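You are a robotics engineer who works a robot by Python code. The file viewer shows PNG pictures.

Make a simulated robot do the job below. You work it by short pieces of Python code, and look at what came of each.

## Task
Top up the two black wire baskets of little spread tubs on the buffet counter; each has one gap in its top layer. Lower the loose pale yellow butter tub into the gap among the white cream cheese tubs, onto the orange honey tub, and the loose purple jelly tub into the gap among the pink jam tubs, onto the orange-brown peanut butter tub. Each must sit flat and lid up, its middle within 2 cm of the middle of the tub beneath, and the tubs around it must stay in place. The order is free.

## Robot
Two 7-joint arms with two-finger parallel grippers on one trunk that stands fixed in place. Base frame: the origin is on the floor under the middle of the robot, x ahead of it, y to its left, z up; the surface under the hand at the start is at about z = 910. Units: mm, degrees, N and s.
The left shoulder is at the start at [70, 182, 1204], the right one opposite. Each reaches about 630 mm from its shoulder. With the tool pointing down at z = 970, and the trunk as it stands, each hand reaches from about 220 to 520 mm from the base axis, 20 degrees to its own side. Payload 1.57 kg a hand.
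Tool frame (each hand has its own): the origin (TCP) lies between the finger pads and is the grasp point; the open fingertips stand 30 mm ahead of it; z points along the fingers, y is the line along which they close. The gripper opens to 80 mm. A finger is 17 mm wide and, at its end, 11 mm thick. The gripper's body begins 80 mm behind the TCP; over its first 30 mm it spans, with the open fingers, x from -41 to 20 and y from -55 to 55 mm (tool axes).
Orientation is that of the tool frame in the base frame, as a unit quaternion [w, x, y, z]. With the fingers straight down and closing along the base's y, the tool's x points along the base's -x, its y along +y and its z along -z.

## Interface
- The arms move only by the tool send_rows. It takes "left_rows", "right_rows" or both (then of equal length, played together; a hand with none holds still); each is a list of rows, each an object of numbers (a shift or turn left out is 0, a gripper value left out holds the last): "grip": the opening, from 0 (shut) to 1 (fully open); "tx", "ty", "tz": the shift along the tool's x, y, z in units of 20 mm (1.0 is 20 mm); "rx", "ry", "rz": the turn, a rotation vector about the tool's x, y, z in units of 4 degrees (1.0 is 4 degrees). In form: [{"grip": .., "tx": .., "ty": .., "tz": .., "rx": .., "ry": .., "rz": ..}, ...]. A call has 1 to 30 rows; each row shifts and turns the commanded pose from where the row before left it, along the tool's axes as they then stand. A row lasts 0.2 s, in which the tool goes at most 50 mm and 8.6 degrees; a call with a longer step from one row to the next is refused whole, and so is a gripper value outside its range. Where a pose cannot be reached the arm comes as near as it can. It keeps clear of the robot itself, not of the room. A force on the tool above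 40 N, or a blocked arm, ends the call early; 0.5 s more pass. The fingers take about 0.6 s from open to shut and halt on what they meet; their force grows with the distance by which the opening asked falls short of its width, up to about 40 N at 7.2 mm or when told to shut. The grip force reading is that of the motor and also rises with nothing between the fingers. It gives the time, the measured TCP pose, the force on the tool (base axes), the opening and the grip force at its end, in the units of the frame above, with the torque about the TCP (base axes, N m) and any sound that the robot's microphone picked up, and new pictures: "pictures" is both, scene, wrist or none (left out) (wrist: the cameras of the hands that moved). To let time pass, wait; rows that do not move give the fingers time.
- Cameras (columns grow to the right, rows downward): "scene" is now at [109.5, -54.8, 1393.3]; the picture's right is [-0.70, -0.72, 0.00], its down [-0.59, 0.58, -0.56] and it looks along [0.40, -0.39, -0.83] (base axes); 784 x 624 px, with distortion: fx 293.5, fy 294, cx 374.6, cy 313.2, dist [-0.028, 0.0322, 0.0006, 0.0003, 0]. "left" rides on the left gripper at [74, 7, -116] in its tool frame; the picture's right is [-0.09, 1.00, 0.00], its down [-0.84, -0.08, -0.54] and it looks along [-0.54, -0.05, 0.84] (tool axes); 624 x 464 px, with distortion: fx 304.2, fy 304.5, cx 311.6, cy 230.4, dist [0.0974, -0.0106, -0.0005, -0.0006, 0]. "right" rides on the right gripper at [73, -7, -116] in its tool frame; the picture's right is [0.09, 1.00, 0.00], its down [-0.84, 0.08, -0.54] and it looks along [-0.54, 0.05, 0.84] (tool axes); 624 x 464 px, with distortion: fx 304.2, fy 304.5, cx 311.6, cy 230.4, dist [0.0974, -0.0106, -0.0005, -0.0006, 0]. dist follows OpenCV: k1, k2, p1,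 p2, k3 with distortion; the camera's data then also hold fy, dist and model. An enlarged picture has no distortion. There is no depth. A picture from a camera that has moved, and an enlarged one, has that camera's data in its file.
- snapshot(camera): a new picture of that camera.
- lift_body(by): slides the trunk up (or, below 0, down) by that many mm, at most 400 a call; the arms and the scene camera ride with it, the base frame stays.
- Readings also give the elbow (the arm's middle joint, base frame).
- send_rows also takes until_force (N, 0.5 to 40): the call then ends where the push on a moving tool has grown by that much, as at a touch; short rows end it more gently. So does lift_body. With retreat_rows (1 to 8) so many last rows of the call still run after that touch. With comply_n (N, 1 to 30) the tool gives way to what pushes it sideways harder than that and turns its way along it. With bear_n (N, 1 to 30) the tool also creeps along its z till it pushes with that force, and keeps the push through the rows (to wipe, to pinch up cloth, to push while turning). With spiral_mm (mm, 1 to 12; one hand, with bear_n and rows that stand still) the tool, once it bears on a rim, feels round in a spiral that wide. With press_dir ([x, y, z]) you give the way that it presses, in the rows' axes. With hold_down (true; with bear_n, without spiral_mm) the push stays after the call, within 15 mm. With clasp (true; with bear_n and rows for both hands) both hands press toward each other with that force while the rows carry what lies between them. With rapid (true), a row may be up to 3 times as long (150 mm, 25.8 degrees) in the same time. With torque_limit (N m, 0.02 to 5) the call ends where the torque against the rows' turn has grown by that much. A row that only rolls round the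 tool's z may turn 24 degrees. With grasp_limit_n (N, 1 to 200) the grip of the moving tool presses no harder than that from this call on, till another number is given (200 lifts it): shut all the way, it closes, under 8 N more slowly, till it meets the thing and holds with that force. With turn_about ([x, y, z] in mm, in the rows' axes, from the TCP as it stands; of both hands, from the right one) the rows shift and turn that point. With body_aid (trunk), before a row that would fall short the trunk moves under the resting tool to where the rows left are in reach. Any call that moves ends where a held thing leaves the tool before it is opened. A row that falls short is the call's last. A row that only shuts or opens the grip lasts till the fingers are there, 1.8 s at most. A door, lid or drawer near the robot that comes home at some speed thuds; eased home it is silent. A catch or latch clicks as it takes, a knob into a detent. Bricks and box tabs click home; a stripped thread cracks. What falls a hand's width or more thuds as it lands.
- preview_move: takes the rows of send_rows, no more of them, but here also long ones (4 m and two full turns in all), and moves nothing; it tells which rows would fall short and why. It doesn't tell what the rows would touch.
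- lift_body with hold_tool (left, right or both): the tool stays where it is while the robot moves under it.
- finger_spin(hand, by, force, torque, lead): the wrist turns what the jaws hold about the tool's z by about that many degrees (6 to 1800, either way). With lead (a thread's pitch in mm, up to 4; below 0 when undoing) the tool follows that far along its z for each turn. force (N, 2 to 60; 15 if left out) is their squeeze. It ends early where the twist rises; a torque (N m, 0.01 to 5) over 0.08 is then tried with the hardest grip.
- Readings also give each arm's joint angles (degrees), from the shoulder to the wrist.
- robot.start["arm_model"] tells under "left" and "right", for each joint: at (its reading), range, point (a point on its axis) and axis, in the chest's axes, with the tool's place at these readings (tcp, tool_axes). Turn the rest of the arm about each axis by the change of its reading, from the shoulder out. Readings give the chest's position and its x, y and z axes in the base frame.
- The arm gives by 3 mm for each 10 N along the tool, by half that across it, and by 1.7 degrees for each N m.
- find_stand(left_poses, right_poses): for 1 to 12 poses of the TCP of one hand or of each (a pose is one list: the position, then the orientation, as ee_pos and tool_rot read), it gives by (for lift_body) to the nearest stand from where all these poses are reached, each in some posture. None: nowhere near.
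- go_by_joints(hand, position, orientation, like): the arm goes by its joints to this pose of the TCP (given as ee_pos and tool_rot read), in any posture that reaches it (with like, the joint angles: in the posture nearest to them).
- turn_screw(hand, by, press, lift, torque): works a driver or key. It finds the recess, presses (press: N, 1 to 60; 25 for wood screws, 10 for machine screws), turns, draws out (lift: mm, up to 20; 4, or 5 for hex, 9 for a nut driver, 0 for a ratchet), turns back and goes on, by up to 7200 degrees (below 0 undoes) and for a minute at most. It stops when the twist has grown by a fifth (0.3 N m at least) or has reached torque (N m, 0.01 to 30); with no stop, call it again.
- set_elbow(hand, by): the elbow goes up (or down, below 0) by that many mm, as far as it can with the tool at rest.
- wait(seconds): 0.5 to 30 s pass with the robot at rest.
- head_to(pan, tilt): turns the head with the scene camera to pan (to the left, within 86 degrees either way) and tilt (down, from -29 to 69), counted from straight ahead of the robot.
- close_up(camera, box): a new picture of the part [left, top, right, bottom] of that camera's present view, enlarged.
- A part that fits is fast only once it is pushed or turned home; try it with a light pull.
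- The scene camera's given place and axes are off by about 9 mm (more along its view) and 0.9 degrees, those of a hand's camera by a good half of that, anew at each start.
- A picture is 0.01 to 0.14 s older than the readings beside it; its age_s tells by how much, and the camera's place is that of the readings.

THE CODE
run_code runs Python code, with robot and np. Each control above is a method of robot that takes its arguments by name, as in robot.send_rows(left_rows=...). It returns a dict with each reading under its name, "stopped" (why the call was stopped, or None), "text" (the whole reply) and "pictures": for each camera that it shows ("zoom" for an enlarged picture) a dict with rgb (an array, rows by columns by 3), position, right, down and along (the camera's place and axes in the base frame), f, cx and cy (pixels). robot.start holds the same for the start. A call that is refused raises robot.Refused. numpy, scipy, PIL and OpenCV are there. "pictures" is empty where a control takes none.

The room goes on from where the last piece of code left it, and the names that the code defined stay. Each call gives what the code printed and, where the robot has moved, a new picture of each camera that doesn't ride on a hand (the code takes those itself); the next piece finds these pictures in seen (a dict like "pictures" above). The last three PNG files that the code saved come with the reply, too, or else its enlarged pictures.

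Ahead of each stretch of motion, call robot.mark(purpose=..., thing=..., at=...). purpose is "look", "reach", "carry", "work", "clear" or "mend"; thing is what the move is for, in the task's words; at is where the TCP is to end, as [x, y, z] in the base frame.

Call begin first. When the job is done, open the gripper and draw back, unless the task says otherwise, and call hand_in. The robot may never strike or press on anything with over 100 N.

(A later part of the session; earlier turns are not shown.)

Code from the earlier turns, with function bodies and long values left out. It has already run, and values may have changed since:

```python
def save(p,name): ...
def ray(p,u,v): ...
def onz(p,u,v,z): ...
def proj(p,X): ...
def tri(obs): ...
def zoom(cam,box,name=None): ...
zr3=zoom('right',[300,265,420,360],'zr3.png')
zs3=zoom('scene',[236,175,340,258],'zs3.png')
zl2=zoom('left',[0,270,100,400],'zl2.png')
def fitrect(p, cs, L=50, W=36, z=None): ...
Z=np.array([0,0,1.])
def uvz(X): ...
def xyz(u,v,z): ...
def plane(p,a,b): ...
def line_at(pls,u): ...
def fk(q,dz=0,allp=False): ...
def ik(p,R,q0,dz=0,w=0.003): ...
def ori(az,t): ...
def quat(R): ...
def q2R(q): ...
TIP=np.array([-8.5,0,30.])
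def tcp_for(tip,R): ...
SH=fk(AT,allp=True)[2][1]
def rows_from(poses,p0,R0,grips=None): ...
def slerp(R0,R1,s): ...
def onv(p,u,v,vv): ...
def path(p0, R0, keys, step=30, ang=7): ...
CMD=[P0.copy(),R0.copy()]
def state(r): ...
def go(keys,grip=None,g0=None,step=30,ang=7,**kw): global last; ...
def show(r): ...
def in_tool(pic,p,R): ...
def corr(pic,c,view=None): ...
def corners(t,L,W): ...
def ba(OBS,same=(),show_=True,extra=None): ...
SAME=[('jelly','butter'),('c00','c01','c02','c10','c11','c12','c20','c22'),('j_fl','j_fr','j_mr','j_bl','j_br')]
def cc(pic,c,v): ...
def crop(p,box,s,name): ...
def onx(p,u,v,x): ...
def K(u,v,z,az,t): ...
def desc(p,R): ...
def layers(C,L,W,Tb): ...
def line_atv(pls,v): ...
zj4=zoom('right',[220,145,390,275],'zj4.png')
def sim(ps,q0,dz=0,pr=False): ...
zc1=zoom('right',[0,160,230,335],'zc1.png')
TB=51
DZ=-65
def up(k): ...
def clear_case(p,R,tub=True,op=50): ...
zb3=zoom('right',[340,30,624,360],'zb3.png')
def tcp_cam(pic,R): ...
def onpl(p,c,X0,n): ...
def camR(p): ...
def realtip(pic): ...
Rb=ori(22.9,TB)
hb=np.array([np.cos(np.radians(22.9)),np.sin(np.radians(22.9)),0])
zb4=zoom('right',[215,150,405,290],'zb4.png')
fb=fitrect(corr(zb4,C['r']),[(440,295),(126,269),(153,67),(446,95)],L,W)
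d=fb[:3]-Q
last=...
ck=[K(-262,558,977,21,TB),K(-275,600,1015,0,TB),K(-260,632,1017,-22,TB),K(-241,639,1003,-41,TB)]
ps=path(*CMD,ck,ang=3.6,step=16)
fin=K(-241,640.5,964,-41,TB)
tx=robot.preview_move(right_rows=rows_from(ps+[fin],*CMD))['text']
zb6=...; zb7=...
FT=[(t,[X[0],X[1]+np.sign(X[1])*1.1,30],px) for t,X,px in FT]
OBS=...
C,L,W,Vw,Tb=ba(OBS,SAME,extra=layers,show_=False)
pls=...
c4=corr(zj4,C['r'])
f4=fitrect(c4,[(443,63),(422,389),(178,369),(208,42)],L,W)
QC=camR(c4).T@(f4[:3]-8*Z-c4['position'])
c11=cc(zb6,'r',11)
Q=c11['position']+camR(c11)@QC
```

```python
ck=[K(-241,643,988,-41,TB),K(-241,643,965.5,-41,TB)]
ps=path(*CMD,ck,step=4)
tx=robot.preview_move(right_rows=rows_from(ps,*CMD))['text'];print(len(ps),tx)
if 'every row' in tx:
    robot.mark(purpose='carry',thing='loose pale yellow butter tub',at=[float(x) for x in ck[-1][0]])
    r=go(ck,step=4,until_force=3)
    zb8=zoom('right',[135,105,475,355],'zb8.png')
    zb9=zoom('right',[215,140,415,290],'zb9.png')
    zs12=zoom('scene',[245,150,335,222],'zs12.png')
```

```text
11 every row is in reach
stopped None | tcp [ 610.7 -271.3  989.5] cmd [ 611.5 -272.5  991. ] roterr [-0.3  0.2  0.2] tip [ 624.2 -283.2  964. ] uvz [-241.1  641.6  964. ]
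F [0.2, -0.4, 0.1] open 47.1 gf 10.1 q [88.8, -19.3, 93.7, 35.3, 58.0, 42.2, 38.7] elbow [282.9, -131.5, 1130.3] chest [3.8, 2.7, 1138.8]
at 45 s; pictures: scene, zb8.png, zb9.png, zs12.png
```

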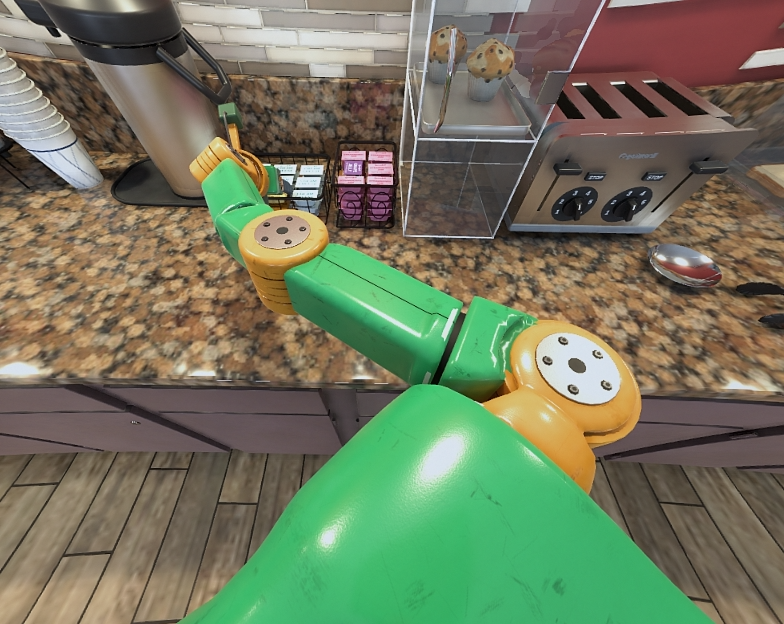

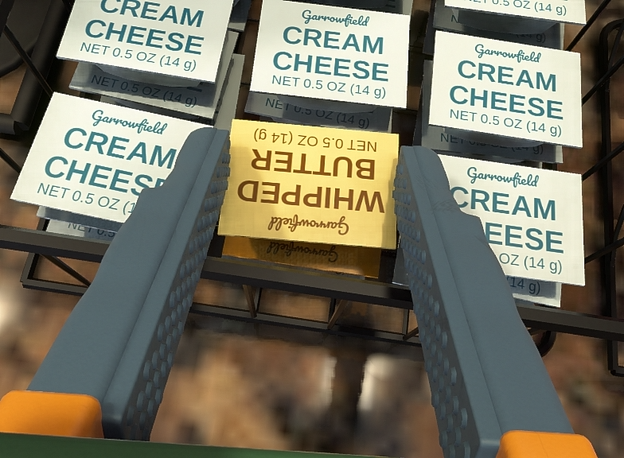

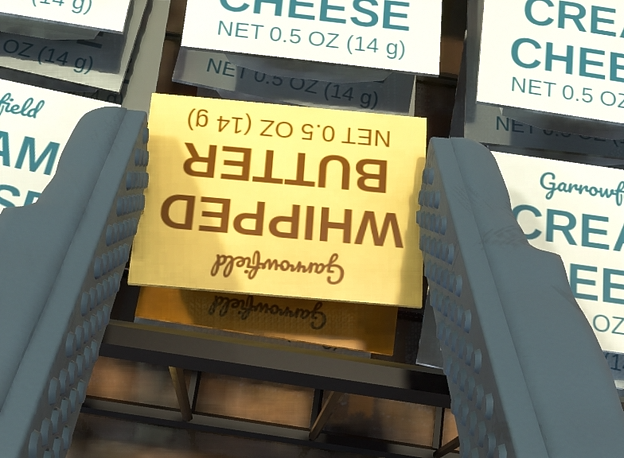

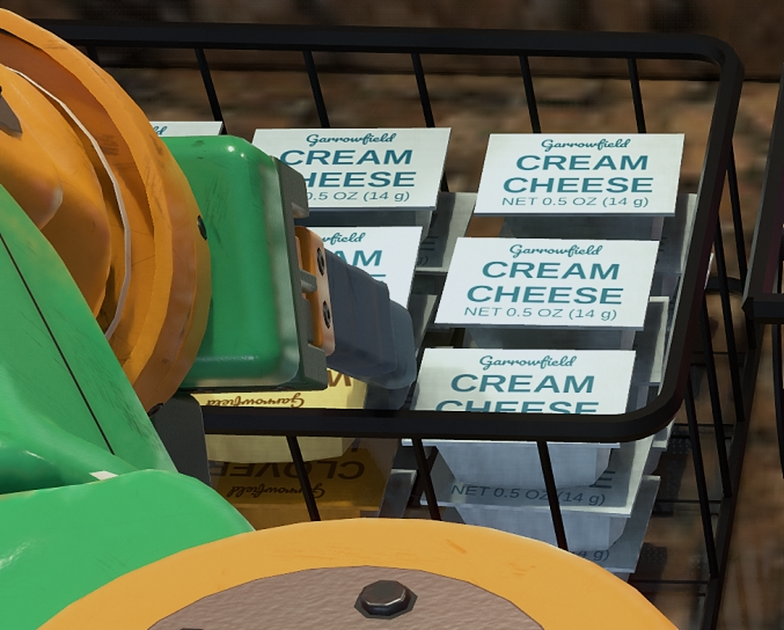

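```python
OBS+=[('heldc','r',12,zb9,[(422,307),(128,282),(151,93),(427,117)]),
('c11','r',12,zb8,[None,(410,15),(406,108),(250,90)]),
('c12','r',12,zb8,[(436,30),(582,52),(583,148),(429,124)]),
('c22','r',12,zb8,[None,(581,174),(584,286),None]),
('c20','r',12,zb8,[(54,91),None,None,(10,197)]),
('c10','r',12,zb8,[None,None,(214,82),(56,56)]),
('honey','r',12,zb9,[(392,355),(136,317),None,None])]
C,L,W,Vw,Tb=ba(OBS,SAME,extra=layers,show_=False)
for n in ('heldc','honey','c20','c22','c11'): print(n,uvz(Tb[n][:3]),round(Tb[n][3],1))
c11=cc(zb9,'r',12);Q=c11['position']+camR(c11)@QC;print('real tip',uvz(Q))
```

```text
heldc [-241.   639.8  971.5] 49.5
honey [-240.5  638.4  948.9] 45.0
c20 [-299.8  639.4  965.2] -138.1
c22 [-182.4  641.   965.3] -133.8
c11 [-241.   689.6  965.2] -131.8
real tip [-241.   640.   965.3]
at 45 s; pictures: none, as the robot has not moved
```

```python
robot.mark(purpose='clear',thing='pale yellow butter tub',at=[float(x) for x in CMD[0]])
r=robot.send_rows(right_rows=[{'grip':0.66},{}],pictures='wrist');last=r;show(r);print([l for l in r['text'].split('\n') if 'sound' in l or 'heard' in l])
zb10=zoom('right',[135,105,475,355],'zb10.png')
zs13=zoom('scene',[245,150,335,222],'zs13.png')
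```

```text
stopped None | tcp [ 611.4 -271.2  991.3] cmd [ 611.5 -272.5  991. ] roterr [-0.4  0.2  0.1] tip [ 624.9 -283.1  965.8] uvz [-241.6  642.1  965.8]
F [-0.8, -0.8, -0.2] open 53.2 gf 0.0 q [88.8, -18.8, 93.4, 34.2, 57.7, 42.7, 39.3] elbow [284.4, -131.3, 1132.5] chest [3.8, 2.6, 1138.8]
[]
at 45 s; pictures: scene, zb10.png, zs13.png
```

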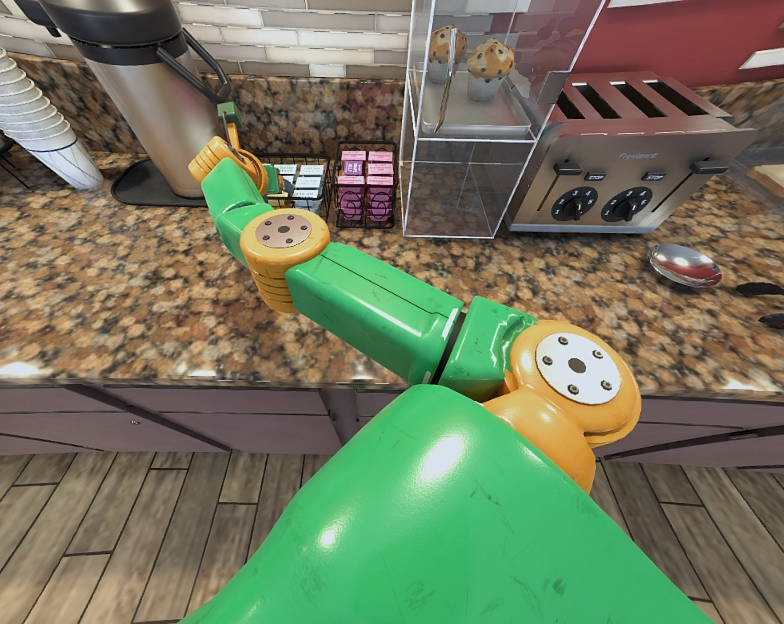

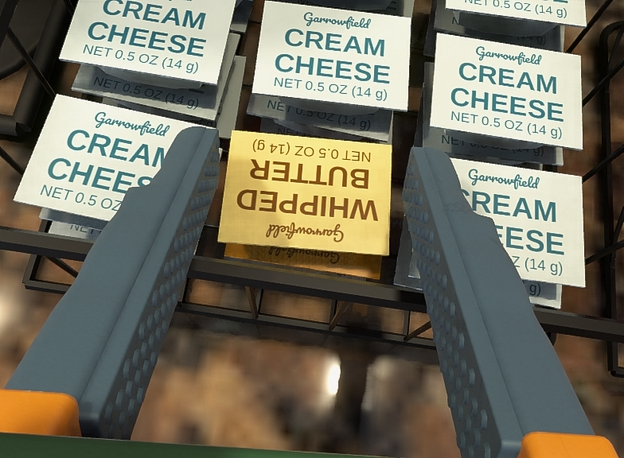

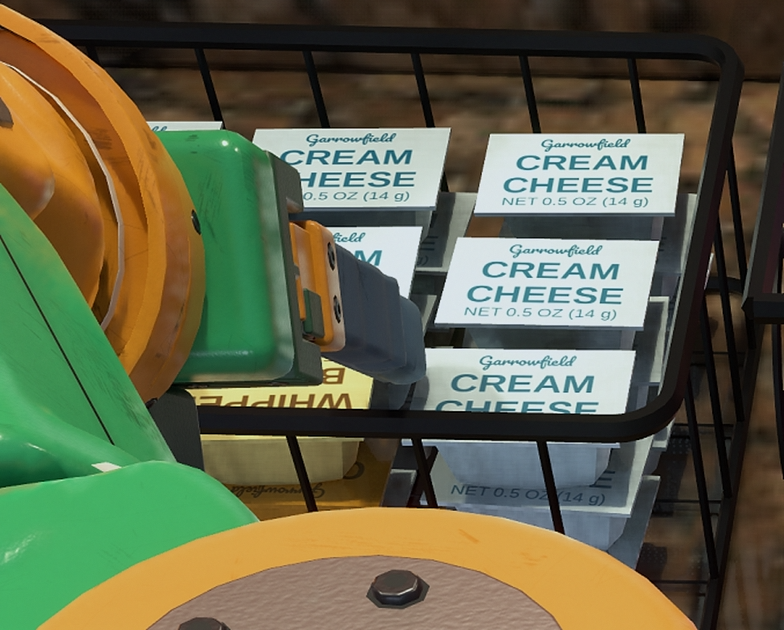

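```python
ck=[K(-241,641,995,-41,TB),K(-232,615,1085,-41,TB)]
ps=path(*CMD,ck,step=14)
rows=rows_from(ps,*CMD,[None if (p+R@TIP)[2]<992 else 1.0 for p,R in ps])
tx=robot.preview_move(right_rows=rows)['text'];print(len(ps),tx)
if 'every row' in tx:
    robot.mark(purpose='clear',thing='pale yellow butter tub',at=[float(x) for x in ck[-1][0]])
    r=robot.send_rows(right_rows=rows,pictures='wrist');CMD[0],CMD[1]=ps[-1];last=r;show(r)
    ze1=zoom('right',[170,85,430,300],'ze1.png')
    ze2=zoom('right',[400,100,600,310],'ze2.png')
    ze3=zoom('scene',[225,120,410,250],'ze3.png')
```

```text
11 every row is in reach
stopped None | tcp [ 583.6 -258.  1109.6] cmd [ 585.4 -259.  1110.5] roterr [-0.  0. -0.] tip [ 597.1 -269.8 1084.1] uvz [-231.5  613.  1084.1]
F [-0.1, 0.0, -0.4] open 80.0 gf 0.1 q [83.0, -12.0, 17.6, 48.2, 129.0, 83.5, 27.0] elbow [286.6, -143.6, 1135.8] chest [3.7, 2.6, 1139.2]
at 50 s; pictures: scene, ze1.png, ze2.png, ze3.png
```

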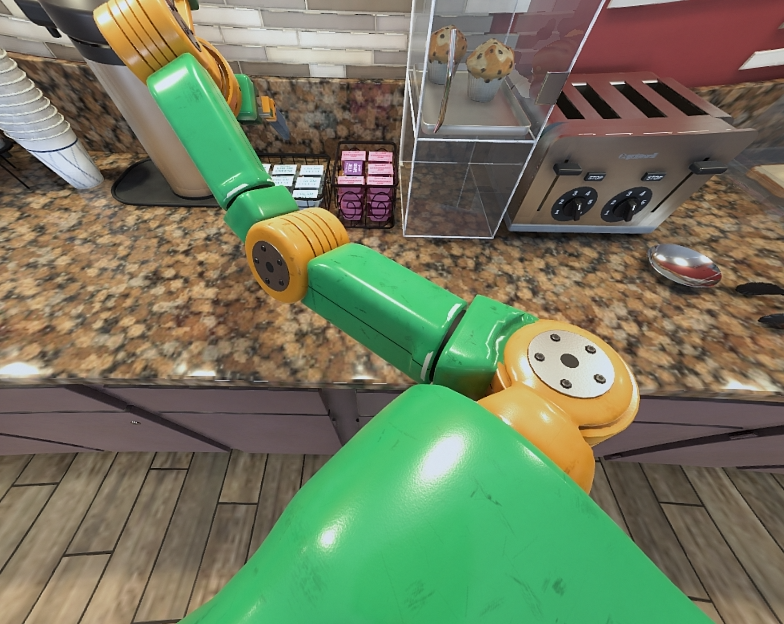

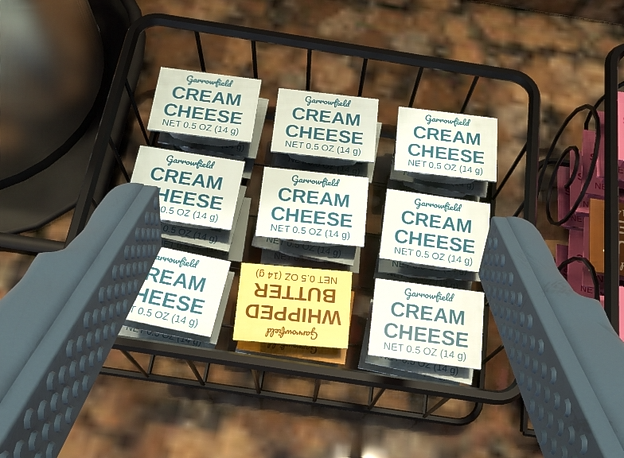

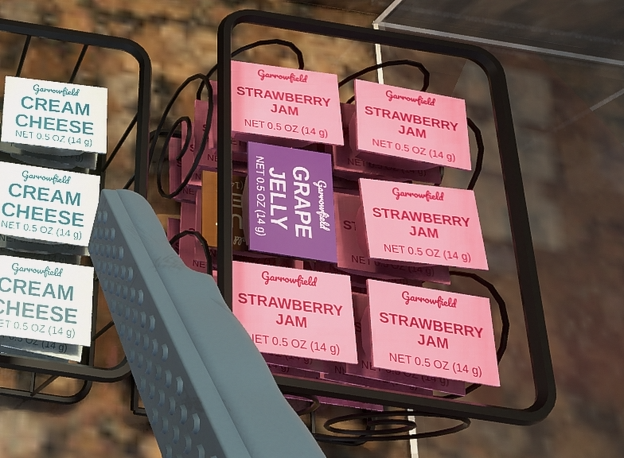

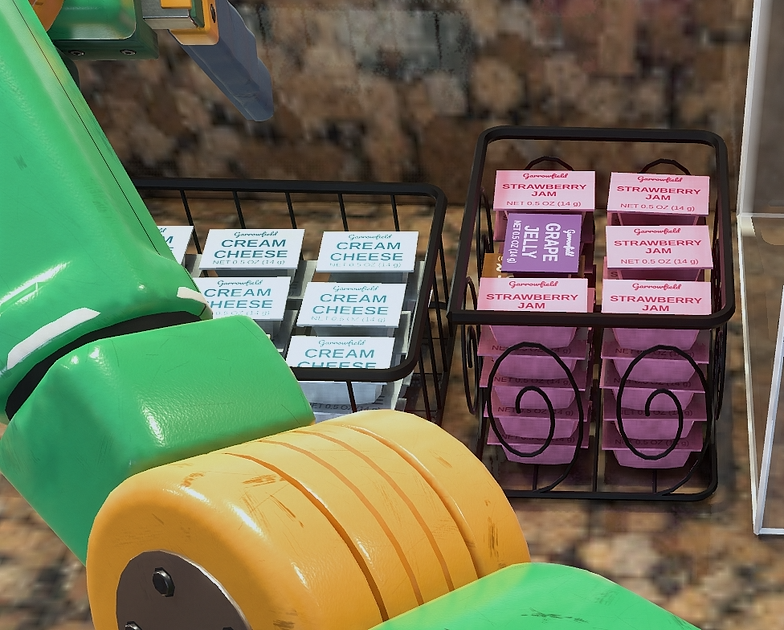

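```python
for n,ref,pic,cs,z in [('butter','honey',ze1,[(348,349),(233,339),(241,263),(353,272)],Tb['c11'][2]),('c22','c22',ze1,[(375,278),(484,292),(481,370),(368,354)],Tb['c11'][2]),('c11','c11',ze1,[(264,167),(368,177),(364,246),(256,235)],Tb['c11'][2]),('c20','c20',ze1,[None,(231,261),(211,337),None],Tb['c11'][2]),
 ('jelly','pb',ze2,[(331,154),(337,263),(250,249),(248,142)],Tb['j_fl'][2]),('j_mr','j_mr',ze2,[(359,178),(474,190),(488,269),(370,257)],Tb['j_fl'][2]),('j_bl','j_bl',ze2,[None,(337,73),(344,146),None],Tb['j_fl'][2]),('j_fl','j_fl',ze2,[None,(350,275),(358,364),None],Tb['j_fl'][2])]:
    a=fitrect(corr(pic,C['r']),cs,L,W,z);b=fitrect(corr(pic,C['r']),cs,L,W);print(n,'vs',ref,uvz(a[:3]-Tb[ref][:3]),'res',round(a[4],1),'free z diff',round(b[2]-z,1))
```

```text
butter vs honey [-1.5  1.6 16.4] res 0.7 free z diff 1.2
c22 vs c22 [ 0.4  0.2 -0.1] res 0.7 free z diff 1.2
c11 vs c11 [0.3 0.3 0. ] res 0.5 free z diff -1.6
c20 vs c20 [ 0.6 -0.1  0. ] res 0.3 free z diff 2.1
jelly vs pb [ 5.8 -0.1 16.5] res 0.5 free z diff -0.9
j_mr vs j_mr [0.4 0.4 0.1] res 0.5 free z diff -0.1
j_bl vs j_bl [0.4 0.3 0.1] res 1.1 free z diff 7.4
j_fl vs j_fl [0.5 0.4 0. ] res 0.5 free z diff 2.7
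at 50 s; pictures: none, as the robot has not moved
```

Request:
hand_in()

```text
Handed in.
```

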